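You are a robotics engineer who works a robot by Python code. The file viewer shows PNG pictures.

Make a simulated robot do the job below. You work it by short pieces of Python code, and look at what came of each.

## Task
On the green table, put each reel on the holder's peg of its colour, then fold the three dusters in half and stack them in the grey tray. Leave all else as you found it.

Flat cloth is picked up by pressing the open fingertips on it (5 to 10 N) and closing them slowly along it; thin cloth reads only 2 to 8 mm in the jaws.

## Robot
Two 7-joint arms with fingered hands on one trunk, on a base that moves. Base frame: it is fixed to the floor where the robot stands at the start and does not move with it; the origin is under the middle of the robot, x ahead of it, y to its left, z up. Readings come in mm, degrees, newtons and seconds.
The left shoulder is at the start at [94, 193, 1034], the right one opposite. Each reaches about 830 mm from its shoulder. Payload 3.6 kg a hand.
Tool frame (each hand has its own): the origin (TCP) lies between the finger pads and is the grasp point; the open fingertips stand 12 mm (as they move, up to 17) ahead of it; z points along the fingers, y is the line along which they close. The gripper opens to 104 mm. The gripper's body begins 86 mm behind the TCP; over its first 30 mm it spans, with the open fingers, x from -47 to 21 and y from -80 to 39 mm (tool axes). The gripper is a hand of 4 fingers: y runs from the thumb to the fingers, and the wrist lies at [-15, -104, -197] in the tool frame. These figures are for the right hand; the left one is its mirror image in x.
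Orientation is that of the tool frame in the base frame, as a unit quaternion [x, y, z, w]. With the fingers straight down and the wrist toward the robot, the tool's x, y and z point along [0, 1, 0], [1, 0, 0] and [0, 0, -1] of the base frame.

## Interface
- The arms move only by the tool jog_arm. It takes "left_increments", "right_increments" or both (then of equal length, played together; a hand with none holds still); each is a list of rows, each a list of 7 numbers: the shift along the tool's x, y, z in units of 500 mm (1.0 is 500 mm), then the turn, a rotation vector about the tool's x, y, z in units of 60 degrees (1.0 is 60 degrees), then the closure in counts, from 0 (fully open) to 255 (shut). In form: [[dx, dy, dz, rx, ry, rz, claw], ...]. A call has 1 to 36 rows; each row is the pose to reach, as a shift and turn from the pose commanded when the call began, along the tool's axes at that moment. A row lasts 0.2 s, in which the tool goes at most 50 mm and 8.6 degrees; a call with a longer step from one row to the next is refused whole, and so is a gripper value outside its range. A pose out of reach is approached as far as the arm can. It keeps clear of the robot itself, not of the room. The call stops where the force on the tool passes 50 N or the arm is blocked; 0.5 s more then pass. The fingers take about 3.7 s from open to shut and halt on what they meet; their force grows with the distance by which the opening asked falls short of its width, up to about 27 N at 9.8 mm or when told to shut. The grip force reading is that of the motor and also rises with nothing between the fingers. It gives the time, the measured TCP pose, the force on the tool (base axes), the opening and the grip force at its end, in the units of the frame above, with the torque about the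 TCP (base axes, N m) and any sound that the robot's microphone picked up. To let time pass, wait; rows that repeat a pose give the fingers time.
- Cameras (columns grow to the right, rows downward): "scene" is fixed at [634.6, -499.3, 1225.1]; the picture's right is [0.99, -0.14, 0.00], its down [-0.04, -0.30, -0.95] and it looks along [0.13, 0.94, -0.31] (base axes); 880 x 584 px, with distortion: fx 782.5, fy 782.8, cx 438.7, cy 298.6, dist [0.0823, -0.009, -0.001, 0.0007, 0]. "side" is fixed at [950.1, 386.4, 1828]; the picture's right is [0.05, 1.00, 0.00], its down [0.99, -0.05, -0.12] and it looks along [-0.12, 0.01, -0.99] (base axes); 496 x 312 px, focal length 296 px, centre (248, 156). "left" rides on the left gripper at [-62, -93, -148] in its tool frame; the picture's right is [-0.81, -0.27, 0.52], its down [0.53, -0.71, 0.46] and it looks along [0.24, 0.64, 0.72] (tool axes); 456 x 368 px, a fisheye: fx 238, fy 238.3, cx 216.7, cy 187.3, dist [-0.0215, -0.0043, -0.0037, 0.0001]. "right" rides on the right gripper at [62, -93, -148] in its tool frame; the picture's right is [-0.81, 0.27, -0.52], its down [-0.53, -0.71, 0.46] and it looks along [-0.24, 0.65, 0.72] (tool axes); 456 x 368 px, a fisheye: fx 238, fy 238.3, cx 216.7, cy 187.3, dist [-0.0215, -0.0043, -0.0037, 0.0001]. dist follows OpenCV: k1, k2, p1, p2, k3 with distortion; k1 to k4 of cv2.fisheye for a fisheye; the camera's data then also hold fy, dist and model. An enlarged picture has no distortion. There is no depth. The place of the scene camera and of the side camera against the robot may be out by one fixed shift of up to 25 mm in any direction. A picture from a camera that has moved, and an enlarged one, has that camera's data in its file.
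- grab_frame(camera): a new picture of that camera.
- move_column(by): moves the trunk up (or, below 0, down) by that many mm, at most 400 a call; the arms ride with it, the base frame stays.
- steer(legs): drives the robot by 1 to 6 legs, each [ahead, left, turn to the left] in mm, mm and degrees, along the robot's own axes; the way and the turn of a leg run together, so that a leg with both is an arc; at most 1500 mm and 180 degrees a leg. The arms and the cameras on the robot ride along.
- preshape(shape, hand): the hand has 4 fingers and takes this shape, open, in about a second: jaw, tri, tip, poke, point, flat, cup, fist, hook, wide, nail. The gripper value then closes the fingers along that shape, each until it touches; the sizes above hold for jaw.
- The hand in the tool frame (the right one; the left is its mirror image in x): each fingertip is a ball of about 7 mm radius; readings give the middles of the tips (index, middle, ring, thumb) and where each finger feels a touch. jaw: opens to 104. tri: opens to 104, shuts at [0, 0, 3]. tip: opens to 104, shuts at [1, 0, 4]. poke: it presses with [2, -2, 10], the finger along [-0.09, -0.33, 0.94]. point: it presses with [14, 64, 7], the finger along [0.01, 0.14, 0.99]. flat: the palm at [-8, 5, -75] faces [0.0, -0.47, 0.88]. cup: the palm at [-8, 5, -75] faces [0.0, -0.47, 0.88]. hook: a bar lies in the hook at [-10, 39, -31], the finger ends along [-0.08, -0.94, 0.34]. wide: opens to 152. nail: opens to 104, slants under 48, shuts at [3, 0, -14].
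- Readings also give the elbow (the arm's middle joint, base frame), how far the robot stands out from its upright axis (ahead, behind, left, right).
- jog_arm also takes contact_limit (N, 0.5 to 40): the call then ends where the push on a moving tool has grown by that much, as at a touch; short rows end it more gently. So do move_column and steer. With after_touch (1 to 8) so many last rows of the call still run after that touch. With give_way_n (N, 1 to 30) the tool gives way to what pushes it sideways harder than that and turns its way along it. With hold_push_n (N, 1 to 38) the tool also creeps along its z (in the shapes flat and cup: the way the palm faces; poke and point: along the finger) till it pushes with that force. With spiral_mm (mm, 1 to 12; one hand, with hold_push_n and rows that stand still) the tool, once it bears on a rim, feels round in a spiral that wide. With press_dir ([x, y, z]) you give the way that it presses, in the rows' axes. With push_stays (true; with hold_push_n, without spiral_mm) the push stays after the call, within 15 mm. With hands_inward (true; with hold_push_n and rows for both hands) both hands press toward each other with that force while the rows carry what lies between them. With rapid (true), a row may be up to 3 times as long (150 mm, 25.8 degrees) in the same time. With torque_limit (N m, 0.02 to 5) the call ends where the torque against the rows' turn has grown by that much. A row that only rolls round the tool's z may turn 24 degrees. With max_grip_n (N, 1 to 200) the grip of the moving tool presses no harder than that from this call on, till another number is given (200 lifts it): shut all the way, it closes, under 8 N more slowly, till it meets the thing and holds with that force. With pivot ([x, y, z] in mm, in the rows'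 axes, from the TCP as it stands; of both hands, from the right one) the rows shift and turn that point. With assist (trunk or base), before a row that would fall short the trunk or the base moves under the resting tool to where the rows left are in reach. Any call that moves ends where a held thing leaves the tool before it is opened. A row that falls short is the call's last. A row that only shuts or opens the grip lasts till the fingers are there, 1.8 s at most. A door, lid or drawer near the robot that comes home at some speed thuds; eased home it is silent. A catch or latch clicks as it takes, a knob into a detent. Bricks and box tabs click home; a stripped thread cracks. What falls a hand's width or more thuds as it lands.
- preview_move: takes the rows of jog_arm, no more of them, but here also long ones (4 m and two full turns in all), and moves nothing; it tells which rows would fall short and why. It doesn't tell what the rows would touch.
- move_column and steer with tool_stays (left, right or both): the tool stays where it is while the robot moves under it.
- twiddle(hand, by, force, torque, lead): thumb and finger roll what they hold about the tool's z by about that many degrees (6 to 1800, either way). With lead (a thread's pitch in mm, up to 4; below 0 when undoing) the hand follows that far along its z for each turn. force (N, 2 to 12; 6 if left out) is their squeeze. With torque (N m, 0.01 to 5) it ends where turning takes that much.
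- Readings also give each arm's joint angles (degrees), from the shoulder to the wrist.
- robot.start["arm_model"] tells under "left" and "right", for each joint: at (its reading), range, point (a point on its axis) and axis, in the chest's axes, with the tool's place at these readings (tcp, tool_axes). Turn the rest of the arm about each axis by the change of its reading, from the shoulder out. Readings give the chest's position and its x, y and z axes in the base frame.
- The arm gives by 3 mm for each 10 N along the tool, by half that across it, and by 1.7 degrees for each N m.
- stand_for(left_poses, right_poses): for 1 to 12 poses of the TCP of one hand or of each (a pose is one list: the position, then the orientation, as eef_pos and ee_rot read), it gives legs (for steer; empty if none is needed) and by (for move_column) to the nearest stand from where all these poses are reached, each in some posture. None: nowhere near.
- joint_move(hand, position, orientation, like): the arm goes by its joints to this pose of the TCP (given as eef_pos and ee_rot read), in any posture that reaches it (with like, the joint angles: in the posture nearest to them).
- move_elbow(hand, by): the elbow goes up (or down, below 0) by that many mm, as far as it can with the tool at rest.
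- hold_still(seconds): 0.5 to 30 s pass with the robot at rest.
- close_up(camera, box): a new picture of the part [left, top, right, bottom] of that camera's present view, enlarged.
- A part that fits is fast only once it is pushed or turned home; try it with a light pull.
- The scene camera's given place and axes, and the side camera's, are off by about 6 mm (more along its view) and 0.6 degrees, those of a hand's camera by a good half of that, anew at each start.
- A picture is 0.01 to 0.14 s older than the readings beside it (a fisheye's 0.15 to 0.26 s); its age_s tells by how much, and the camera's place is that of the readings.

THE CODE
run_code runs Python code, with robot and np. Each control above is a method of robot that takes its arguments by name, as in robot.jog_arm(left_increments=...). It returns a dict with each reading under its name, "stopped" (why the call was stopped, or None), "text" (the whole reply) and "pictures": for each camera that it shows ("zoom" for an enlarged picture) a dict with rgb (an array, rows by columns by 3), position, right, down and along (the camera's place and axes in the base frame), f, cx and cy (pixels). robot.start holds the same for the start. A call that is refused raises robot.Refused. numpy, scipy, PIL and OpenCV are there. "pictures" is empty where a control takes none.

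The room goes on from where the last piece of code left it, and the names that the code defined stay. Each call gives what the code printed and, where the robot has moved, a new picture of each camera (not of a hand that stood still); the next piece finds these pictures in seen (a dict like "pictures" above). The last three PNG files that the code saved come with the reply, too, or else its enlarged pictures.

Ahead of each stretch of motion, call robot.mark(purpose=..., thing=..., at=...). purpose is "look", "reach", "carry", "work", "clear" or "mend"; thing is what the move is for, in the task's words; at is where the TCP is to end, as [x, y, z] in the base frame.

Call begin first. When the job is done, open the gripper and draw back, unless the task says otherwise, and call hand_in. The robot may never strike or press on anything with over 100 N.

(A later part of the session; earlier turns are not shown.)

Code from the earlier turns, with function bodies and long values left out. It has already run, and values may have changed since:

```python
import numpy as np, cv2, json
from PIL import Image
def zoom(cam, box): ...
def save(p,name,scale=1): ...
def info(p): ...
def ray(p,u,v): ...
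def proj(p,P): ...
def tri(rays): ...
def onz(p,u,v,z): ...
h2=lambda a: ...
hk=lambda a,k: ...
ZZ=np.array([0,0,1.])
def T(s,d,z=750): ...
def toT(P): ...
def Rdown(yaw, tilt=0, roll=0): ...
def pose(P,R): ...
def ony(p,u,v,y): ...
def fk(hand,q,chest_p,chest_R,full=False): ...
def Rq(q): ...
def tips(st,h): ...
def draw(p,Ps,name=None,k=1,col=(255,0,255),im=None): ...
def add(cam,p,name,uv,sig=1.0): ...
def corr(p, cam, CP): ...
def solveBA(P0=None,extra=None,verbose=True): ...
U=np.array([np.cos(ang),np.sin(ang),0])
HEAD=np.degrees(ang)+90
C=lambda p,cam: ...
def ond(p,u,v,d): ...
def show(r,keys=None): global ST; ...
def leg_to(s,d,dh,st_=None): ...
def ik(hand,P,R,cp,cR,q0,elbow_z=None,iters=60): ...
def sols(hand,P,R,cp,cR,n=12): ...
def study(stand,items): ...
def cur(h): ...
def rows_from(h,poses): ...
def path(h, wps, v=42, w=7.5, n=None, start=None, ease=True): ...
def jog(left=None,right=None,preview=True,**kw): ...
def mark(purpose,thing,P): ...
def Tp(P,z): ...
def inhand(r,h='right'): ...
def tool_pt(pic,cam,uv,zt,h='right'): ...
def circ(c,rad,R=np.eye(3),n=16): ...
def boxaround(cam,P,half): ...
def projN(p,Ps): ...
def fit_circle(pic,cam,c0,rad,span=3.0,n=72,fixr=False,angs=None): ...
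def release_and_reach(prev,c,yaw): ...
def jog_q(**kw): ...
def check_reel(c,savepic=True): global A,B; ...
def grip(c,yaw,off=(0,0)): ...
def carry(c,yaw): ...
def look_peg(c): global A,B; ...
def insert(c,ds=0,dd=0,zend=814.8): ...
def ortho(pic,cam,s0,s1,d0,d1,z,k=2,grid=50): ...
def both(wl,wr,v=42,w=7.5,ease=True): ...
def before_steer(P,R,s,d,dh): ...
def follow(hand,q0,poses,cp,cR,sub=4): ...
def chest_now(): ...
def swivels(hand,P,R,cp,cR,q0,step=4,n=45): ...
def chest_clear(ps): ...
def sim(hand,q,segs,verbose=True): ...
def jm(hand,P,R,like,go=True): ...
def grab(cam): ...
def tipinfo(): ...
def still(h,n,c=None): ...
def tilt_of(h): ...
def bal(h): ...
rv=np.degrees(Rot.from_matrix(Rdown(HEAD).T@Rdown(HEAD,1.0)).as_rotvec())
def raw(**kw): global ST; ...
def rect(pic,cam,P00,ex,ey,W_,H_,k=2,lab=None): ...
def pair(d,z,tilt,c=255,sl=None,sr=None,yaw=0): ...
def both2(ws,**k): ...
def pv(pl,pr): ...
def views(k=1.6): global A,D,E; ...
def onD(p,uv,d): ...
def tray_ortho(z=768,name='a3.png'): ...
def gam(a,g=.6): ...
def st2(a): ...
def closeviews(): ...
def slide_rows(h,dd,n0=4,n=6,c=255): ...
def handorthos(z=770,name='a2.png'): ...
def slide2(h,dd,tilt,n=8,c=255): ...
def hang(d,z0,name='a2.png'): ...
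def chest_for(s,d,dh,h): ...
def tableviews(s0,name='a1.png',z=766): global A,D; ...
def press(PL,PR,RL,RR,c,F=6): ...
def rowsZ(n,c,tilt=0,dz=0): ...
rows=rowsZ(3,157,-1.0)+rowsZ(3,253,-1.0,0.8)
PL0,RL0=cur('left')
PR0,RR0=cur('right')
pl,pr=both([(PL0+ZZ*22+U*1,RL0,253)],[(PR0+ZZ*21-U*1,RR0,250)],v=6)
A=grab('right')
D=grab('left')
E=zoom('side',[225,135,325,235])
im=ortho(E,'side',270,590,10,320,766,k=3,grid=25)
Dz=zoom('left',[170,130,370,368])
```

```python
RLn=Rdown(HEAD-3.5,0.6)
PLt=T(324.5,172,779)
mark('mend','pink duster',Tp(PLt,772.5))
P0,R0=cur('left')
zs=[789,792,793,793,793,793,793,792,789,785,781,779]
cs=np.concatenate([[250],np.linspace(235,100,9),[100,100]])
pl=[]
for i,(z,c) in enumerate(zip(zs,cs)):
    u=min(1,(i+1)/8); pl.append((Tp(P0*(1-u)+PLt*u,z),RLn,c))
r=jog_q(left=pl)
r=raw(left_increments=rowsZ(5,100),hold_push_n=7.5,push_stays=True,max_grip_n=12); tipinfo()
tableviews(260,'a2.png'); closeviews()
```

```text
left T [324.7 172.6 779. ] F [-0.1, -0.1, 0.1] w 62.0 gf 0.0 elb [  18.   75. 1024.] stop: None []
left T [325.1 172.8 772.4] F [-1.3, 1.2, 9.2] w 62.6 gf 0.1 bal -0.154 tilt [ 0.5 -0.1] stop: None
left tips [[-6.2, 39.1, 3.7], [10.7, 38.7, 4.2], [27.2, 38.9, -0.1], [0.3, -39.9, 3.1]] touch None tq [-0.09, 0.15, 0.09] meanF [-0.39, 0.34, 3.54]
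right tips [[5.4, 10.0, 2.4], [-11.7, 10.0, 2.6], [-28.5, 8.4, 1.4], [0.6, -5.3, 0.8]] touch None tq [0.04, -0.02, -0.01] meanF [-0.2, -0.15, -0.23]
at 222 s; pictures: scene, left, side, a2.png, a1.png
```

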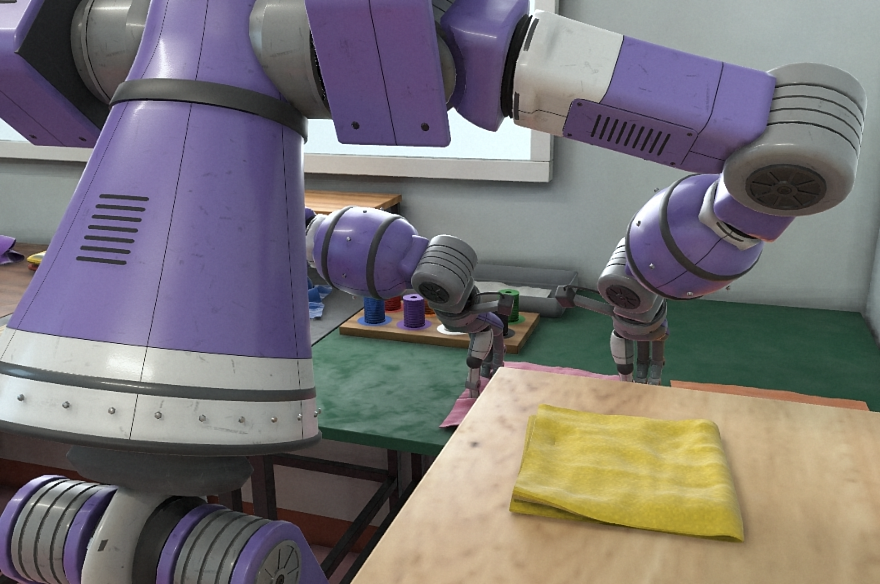

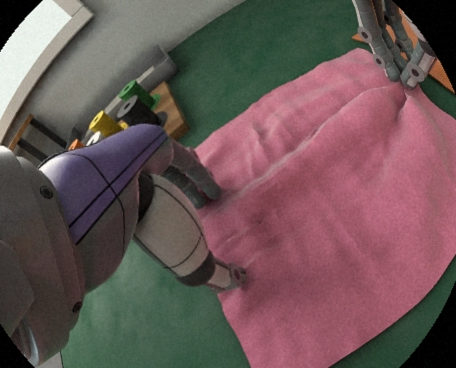

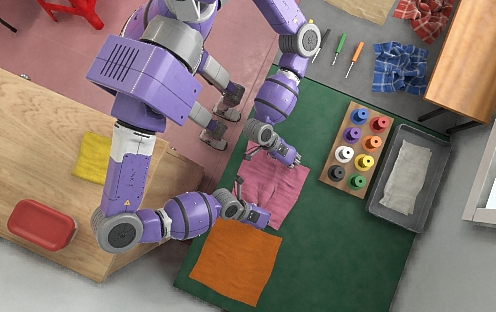

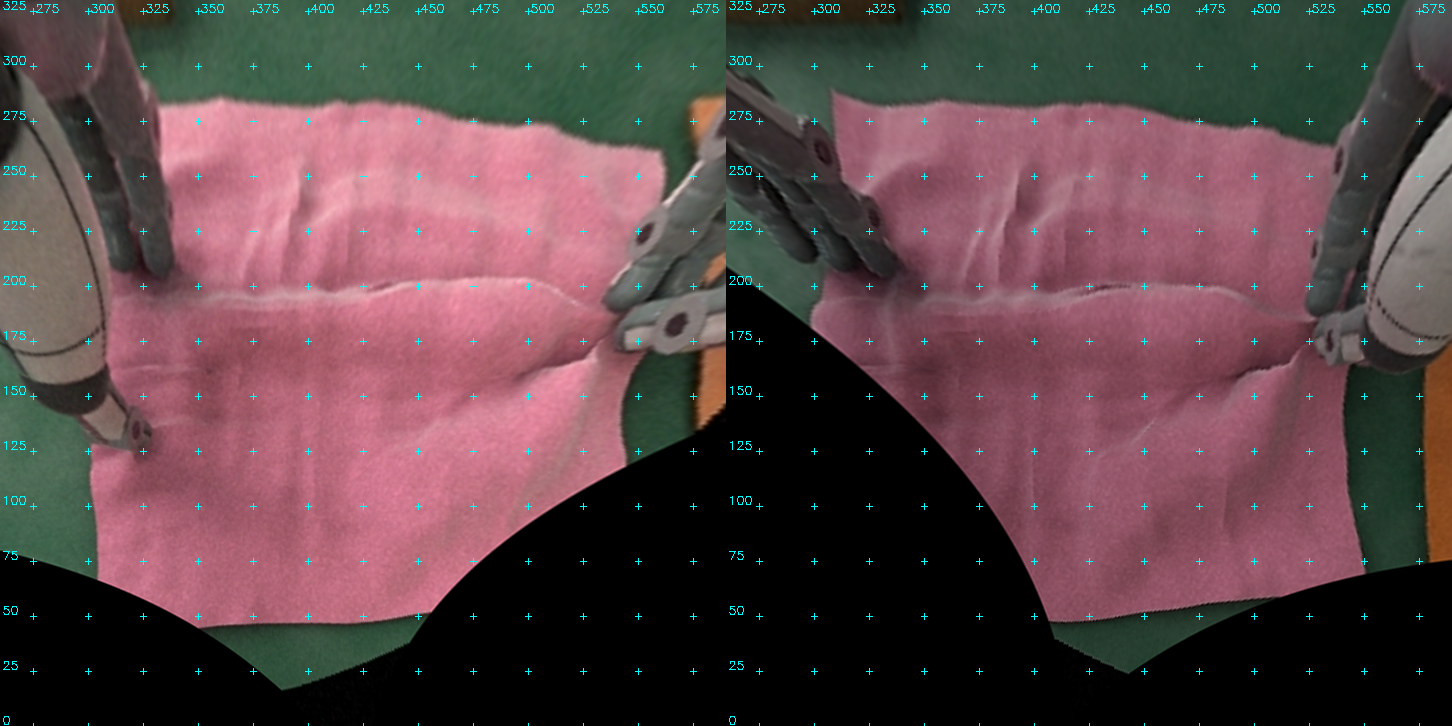

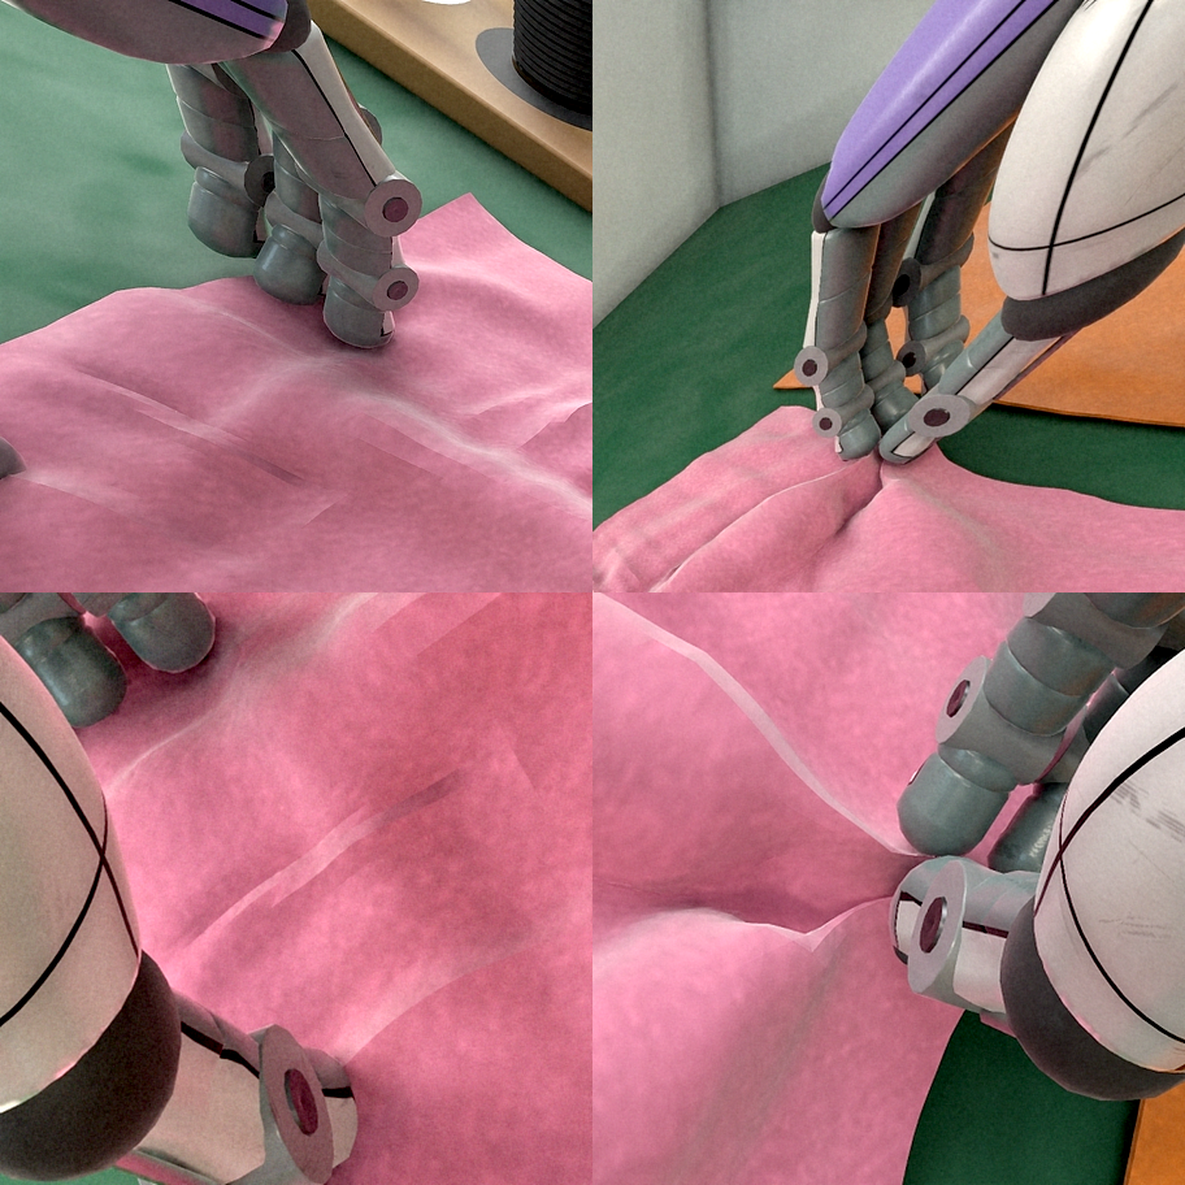

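```python
mark('work','pink duster',T(325,172.5,772))
cs=np.linspace(100,205,14)[1:]
rows=[[0,0,0,0,0,0,float(c)] for c in cs]
r=raw(left_increments=rows,hold_push_n=8,push_stays=True); tipinfo()
tableviews(260,'a2.png'); closeviews()
```

```text
left T [325.4 174.9 771.1] F [2.3, 3.8, 7.9] w 20.8 gf 5.5 bal 0.158 tilt [ 1.3 -0.4] stop: None
left tips [[-6.3, 17.7, 3.0], [11.3, 14.2, 1.0], [27.7, 13.8, 1.1], [-1.2, -4.4, -1.0]] touch None tq [0.1, -0.14, 0.02] meanF [1.23, 2.32, 7.38]
right tips [[5.4, 10.0, 2.4], [-11.7, 10.0, 2.6], [-28.5, 8.4, 1.4], [0.6, -5.3, 0.8]] touch None tq [0.07, -0.04, -0.02] meanF [-0.15, -0.19, -0.26]
at 226 s; pictures: scene, left, side, a2.png, a1.png
```

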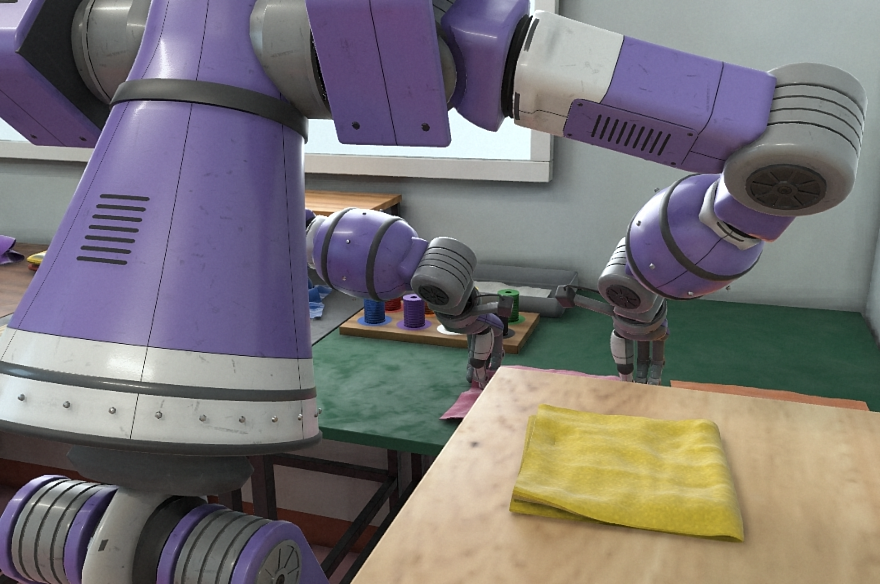

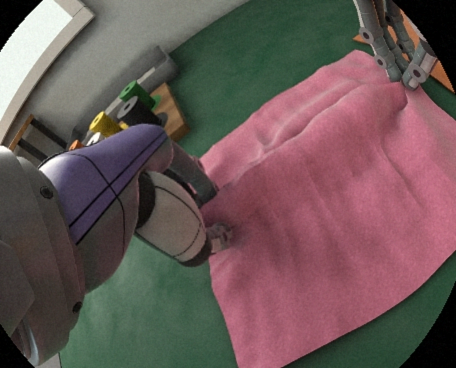

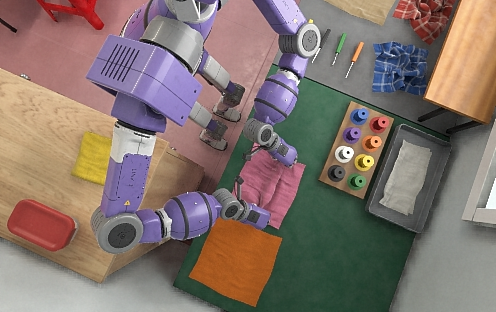

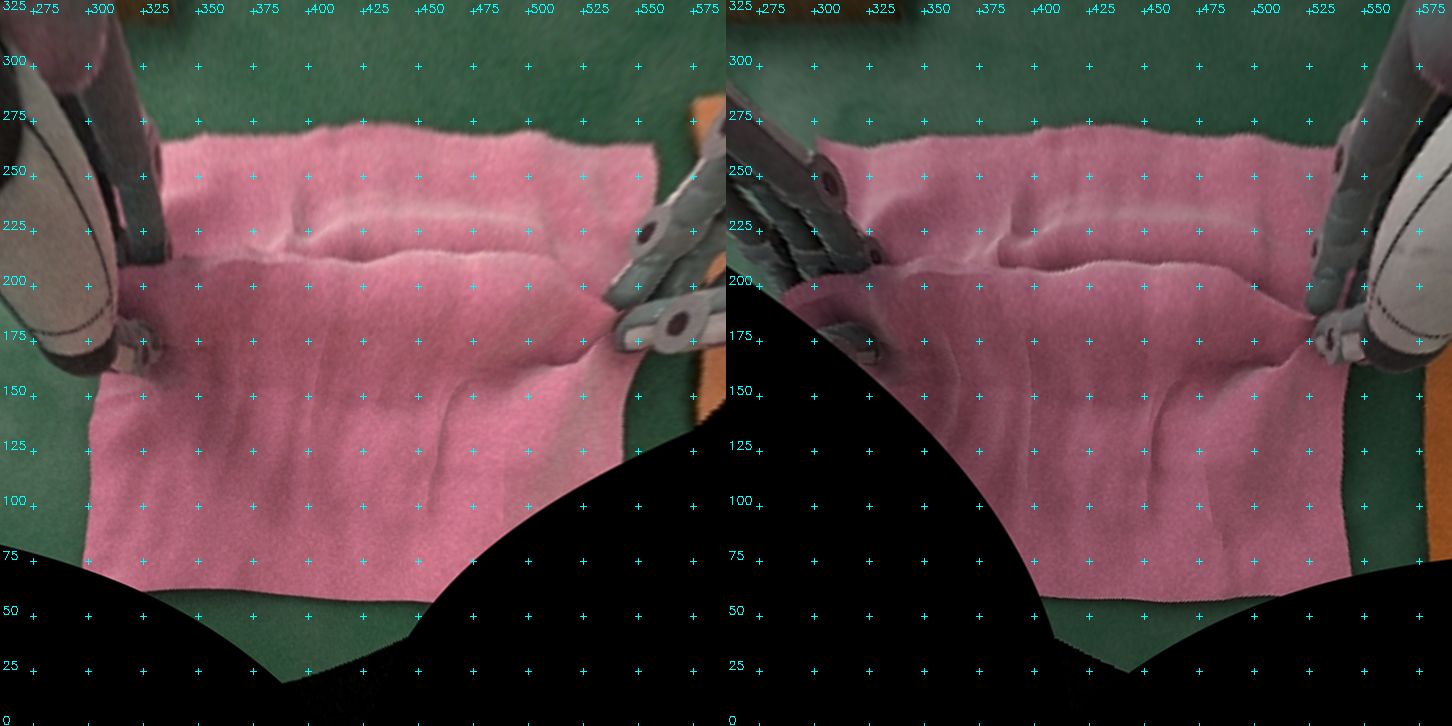

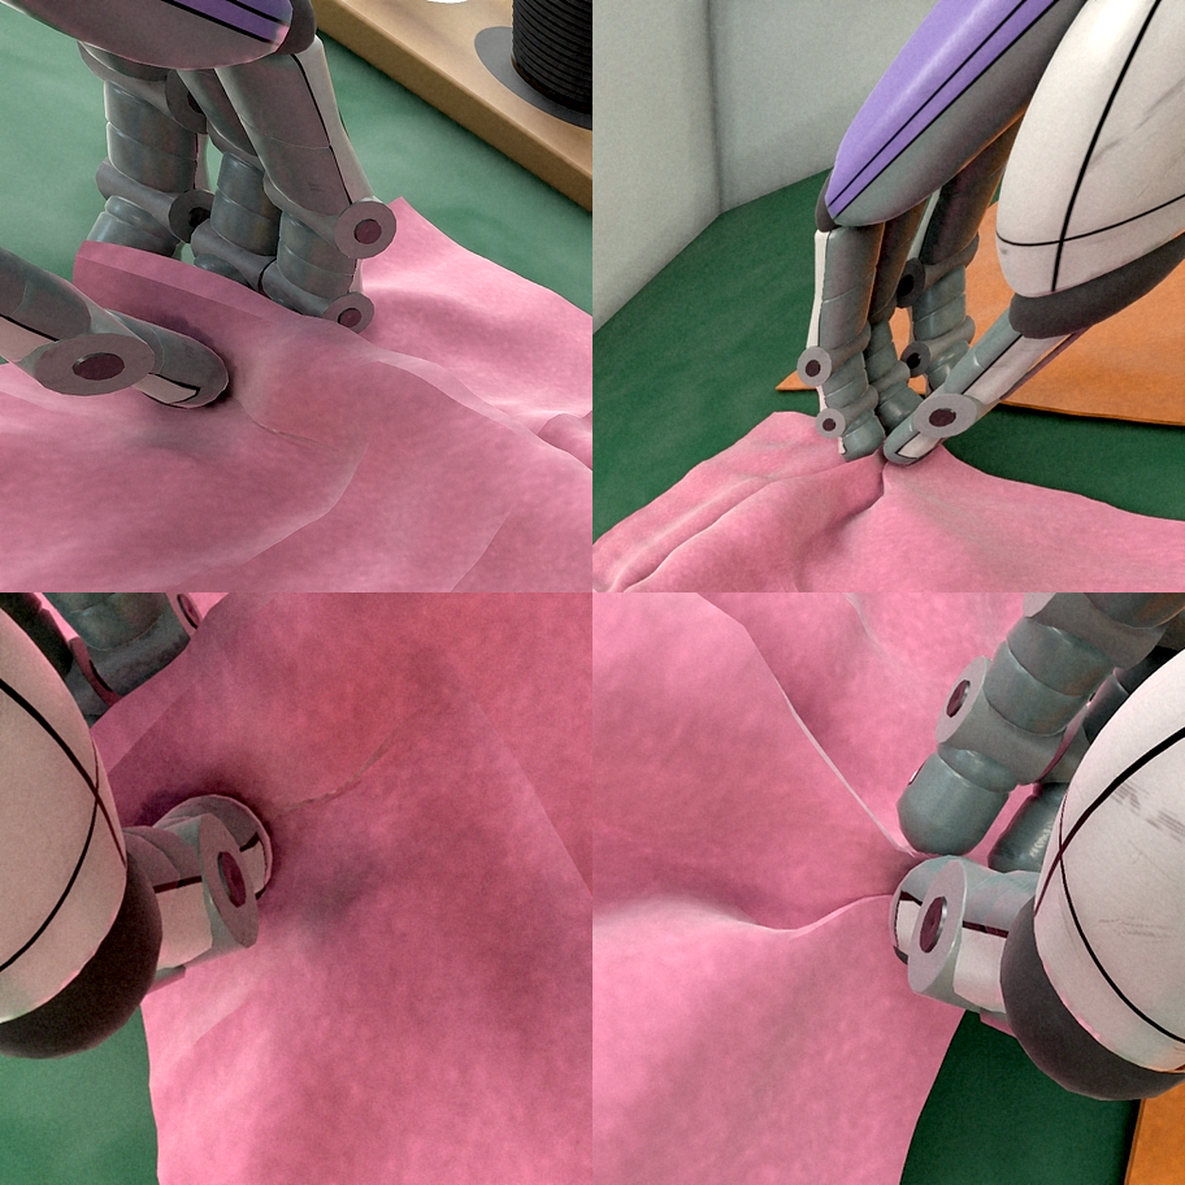

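```python
mark('mend','pink duster',T(325,173,772.5))
n0=6; n1=11
cl=[205]*n0+list(np.linspace(205,92,n1+1)[1:])
cr=[250]*n0+list(np.linspace(225,122,n1+1)[1:])
dzr=[4,8,11]+[11]*(n0+n1-3)
L=[[0,0,0,0,0,0,float(c)] for c in cl]
R_=[[0,0,z/500,0,0,0,float(c)] for c,z in zip(cr,dzr)]
r=raw(left_increments=L,right_increments=R_,hold_push_n=7); tipinfo()
E=zoom('side',[225,135,325,235])
Image.fromarray(st2(ortho(E,'side',270,590,10,320,766,k=3,grid=25))).save('a3.png')
tableviews(260,'a2.png'); closeviews()
```

```text
left T [325.6 172.2 771.9] F [-1.3, -0.6, 8.1] w 69.8 gf 12.0 bal -0.029 tilt [ 1.  -0.1] stop: None
right T [528.2 173.4 772.4] F [0.4, 0.4, 4.7] w 53.9 gf 0.0 bal -0.078 tilt [ 0.6 -0.3] stop: None
left tips [[-6.2, 36.7, 4.0], [11.2, 40.4, 2.7], [27.2, 36.5, -0.5], [0.2, -47.8, 2.1]] touch None tq [-0.01, 0.04, 0.04] meanF [0.78, 1.83, 8.28]
right tips [[6.2, 33.9, 4.0], [-11.1, 34.7, 3.5], [-27.7, 34.3, 0.6], [-1.2, -34.6, 2.8]] touch None tq [-0.09, 0.0, -0.01] meanF [-0.07, -0.16, 5.2]
at 234 s; pictures: scene, right, left, side, a3.png, a2.png, a1.png
```

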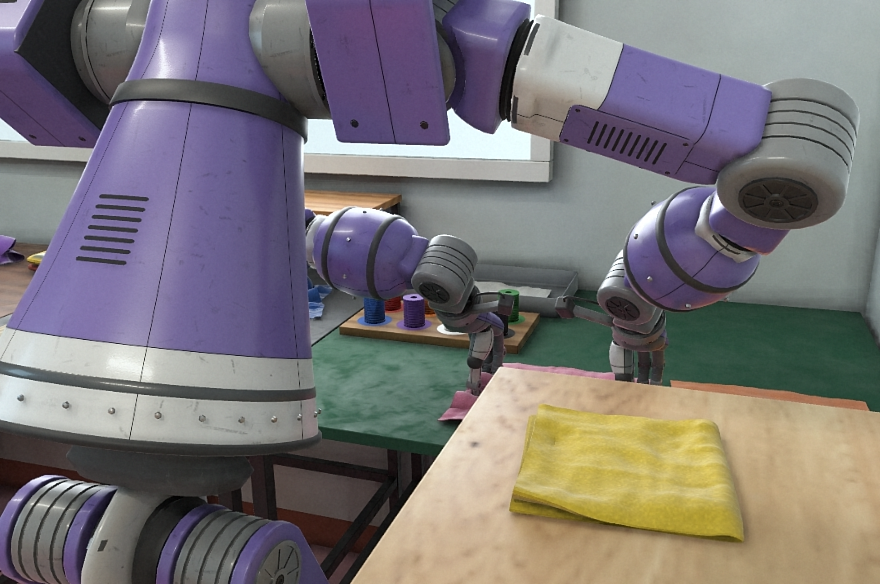

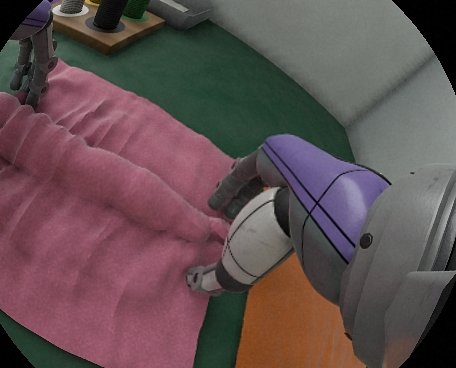

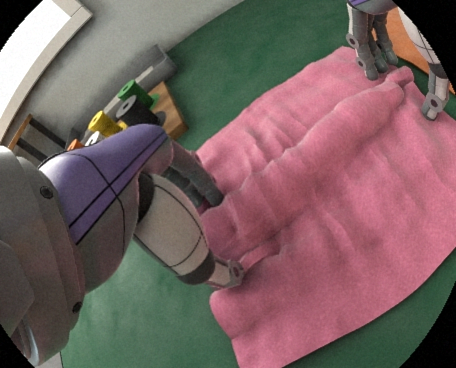

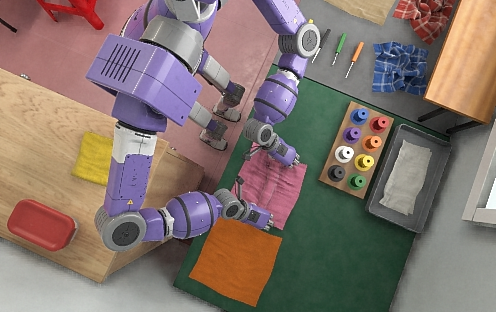

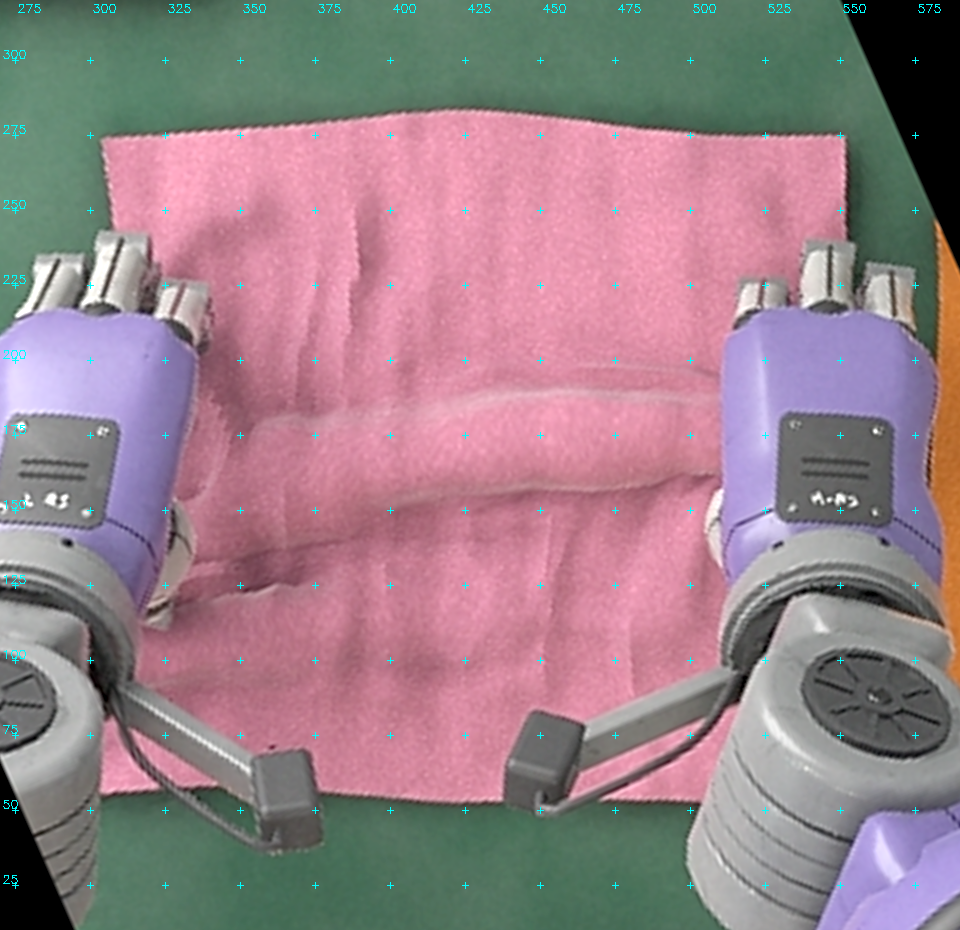

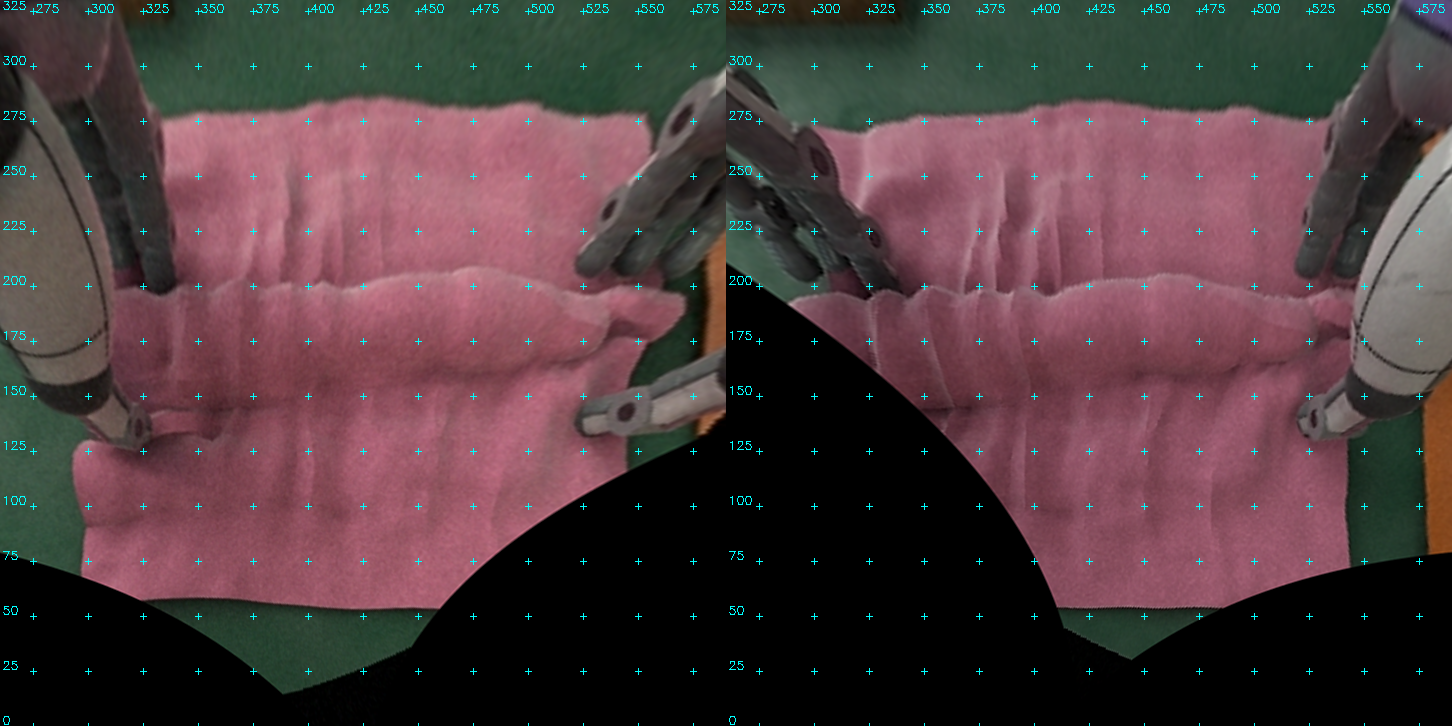

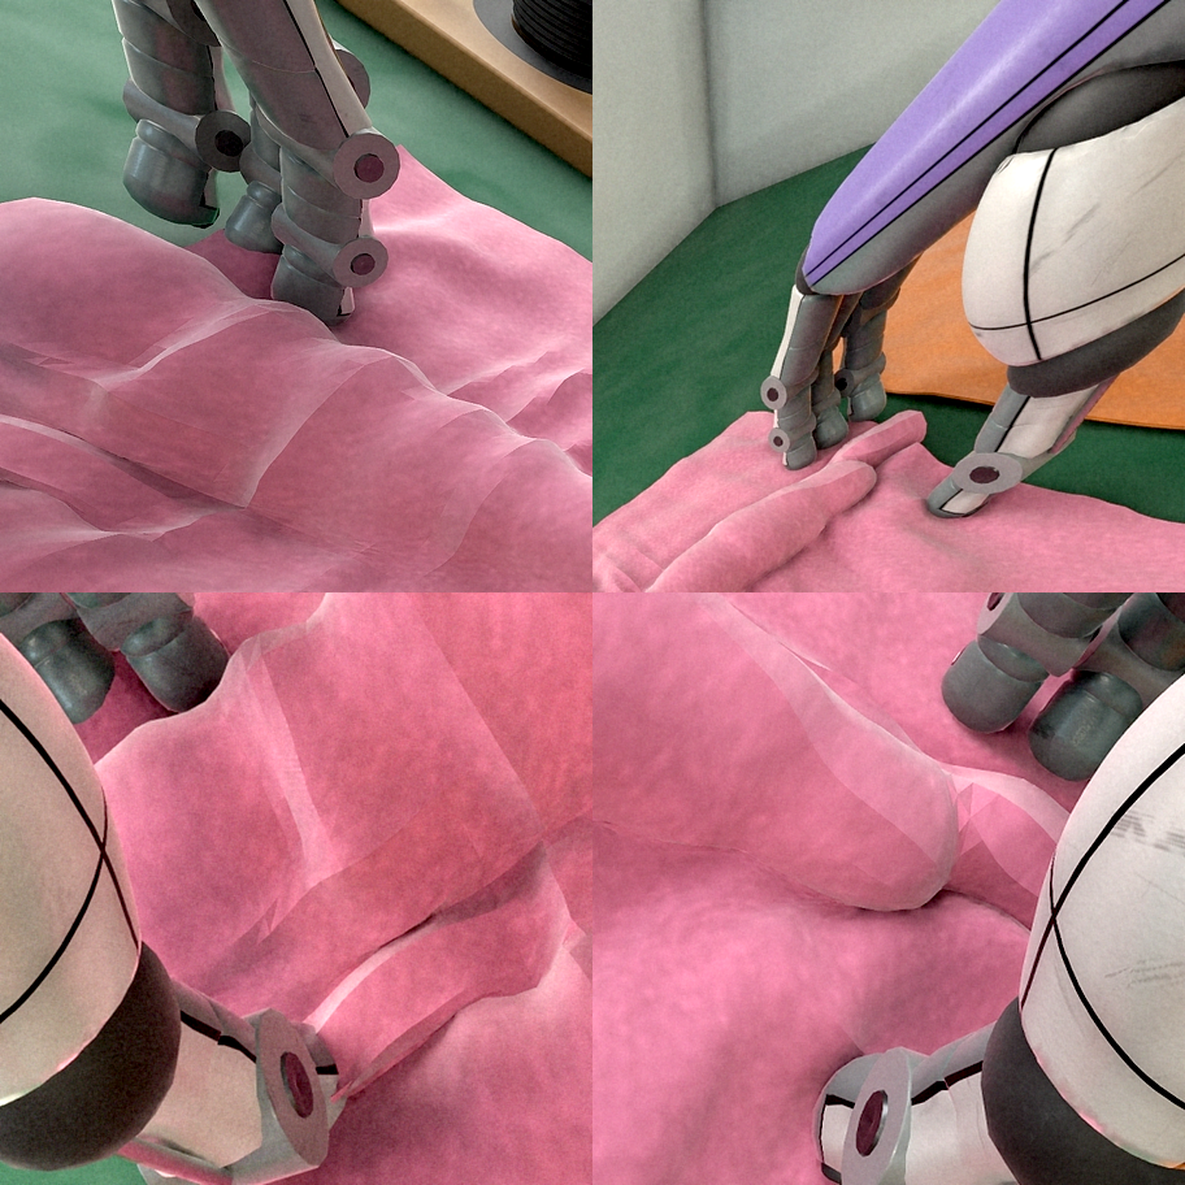

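```python
def proj(pic,cam,W):
    p=C(pic,cam); W=np.asarray(W)-p['position']
    x,y,w=W@p['right'],W@p['down'],W@p['along']; fx=p['f']; fy=p.get('fy',fx)
    if p.get('model')=='fisheye':
        r=np.hypot(x,y); t=np.arctan2(r,w); kk=p['dist']; t2=t*t; td=t*(1+kk[0]*t2+kk[1]*t2**2+kk[2]*t2**3+kk[3]*t2**4); return np.stack([fx*x*td/r+p['cx'],fy*y*td/r+p['cy']],-1)
    return np.stack([fx*x/w+p['cx'],fy*y/w+p['cy']],-1)
def zoom_on(cam,pts,m=4):
    F=grab(cam); uv=np.array([proj(F,cam,P) for P in pts]); H,Wd=F['rgb'].shape[:2]
    b=[max(0,uv[:,0].min()-m),max(0,uv[:,1].min()-m),min(Wd,uv[:,0].max()+m),min(H,uv[:,1].max()+m)]
    return zoom(cam,[int(round(x)) for x in b])
reg=(335,400,85,235)
pts=[T(s,d,z) for s in reg[:2] for d in reg[2:] for z in (763,790)]
ZL=zoom_on('left',pts); ZR=zoom_on('right',pts); ZS=zoom_on('side',pts)
ims=[st2(ortho(p,c,300,430,60,260,768,k=3.5,grid=20)) for p,c in ((ZL,'left'),(ZR,'right'),(ZS,'side'))]
Image.fromarray(np.hstack(ims)).save('a1.png')
for p,c in ((ZL,'left'),(ZR,'right'),(ZS,'side')): print(c,toT(C(p,c)['position']),p['rgb'].shape,p['f'])
```

```text
left [380.1  71.1 920.2] (456, 456, 3) 355.5
right [459.7  85.6 924.8] (456, 456, 3) 306.9
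side [ 477.5  111.8 1834.7] (312, 496, 3) 2197.0
at 234 s; pictures: a1.png
```

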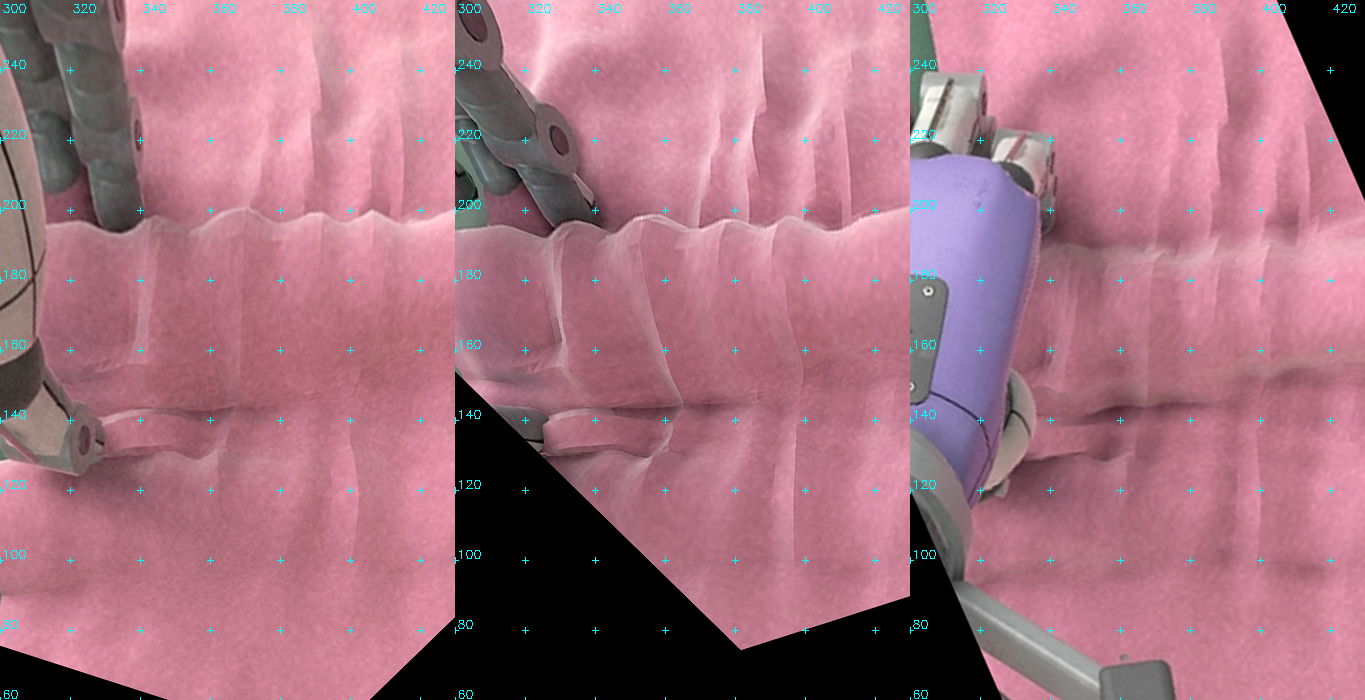

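```python
RLn=Rdown(HEAD-3.5,0.6); RRn=Rdown(HEAD-3.5,0.6)
PL0,_=cur('left'); PR0,_=cur('right')
PLt=T(324.5,163,777); PRt=T(527,165.5,777)
mark('mend','pink duster',Tp(PLt,772.5))
pl=[(Tp(PL0,777),RLn,95),(Tp(PL0*.75+PLt*.25,780),RLn,100),(Tp(PL0*.3+PLt*.7,780),RLn,110),(Tp(PLt,778.5),RLn,115),(PLt,RLn,115)]
pr=[(Tp(PR0,777),RRn,122),(Tp(PR0*.75+PRt*.25,780),RRn,128),(Tp(PR0*.3+PRt*.7,780),RRn,137),(Tp(PRt,778.5),RRn,142),(PRt,RRn,142)]
r=jog_q(left=pl,right=pr)
r=raw(left_increments=rowsZ(4,115),right_increments=rowsZ(4,142),hold_push_n=7.5,push_stays=True,max_grip_n=10); tipinfo()
E=zoom('side',[225,135,325,235])
Image.fromarray(st2(ortho(E,'side',270,590,10,320,766,k=3,grid=25))).save('a3.png')
tableviews(260,'a2.png'); closeviews()
```

```text
left T [322.9 163.4 774.4] F [-0.1, 0.2, -0.1] w 58.0 gf 0.0 elb [  17.   69. 1018.] stop: None []
right T [527.7 165.3 774.3] F [-0.2, -0.1, -0.3] w 44.0 gf 0.1 elb [ 666. -128. 1149.] stop: None []
left T [323.3 163.7 772.5] F [-2.0, 0.9, 9.4] w 57.4 gf 0.1 bal -0.068 tilt [0.3 0.2] stop: None
right T [527.6 165.4 772.6] F [0.2, 0.2, 7.9] w 46.2 gf 0.1 bal -0.12 tilt [ 0.6 -0.4] stop: None
left tips [[-6.5, 36.6, 4.7], [10.9, 34.8, 3.9], [28.3, 36.2, 1.3], [0.9, -36.7, 3.2]] touch None tq [-0.02, 0.1, 0.02] meanF [-1.12, 0.69, 7.2]
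right tips [[6.6, 30.4, 3.6], [-10.6, 29.3, 3.4], [-28.0, 29.9, 0.9], [0.0, -30.4, 3.0]] touch None tq [-0.11, 0.05, 0.02] meanF [-0.04, -0.1, 6.65]
at 237 s; pictures: scene, right, left, side, a3.png, a2.png, a1.png
```

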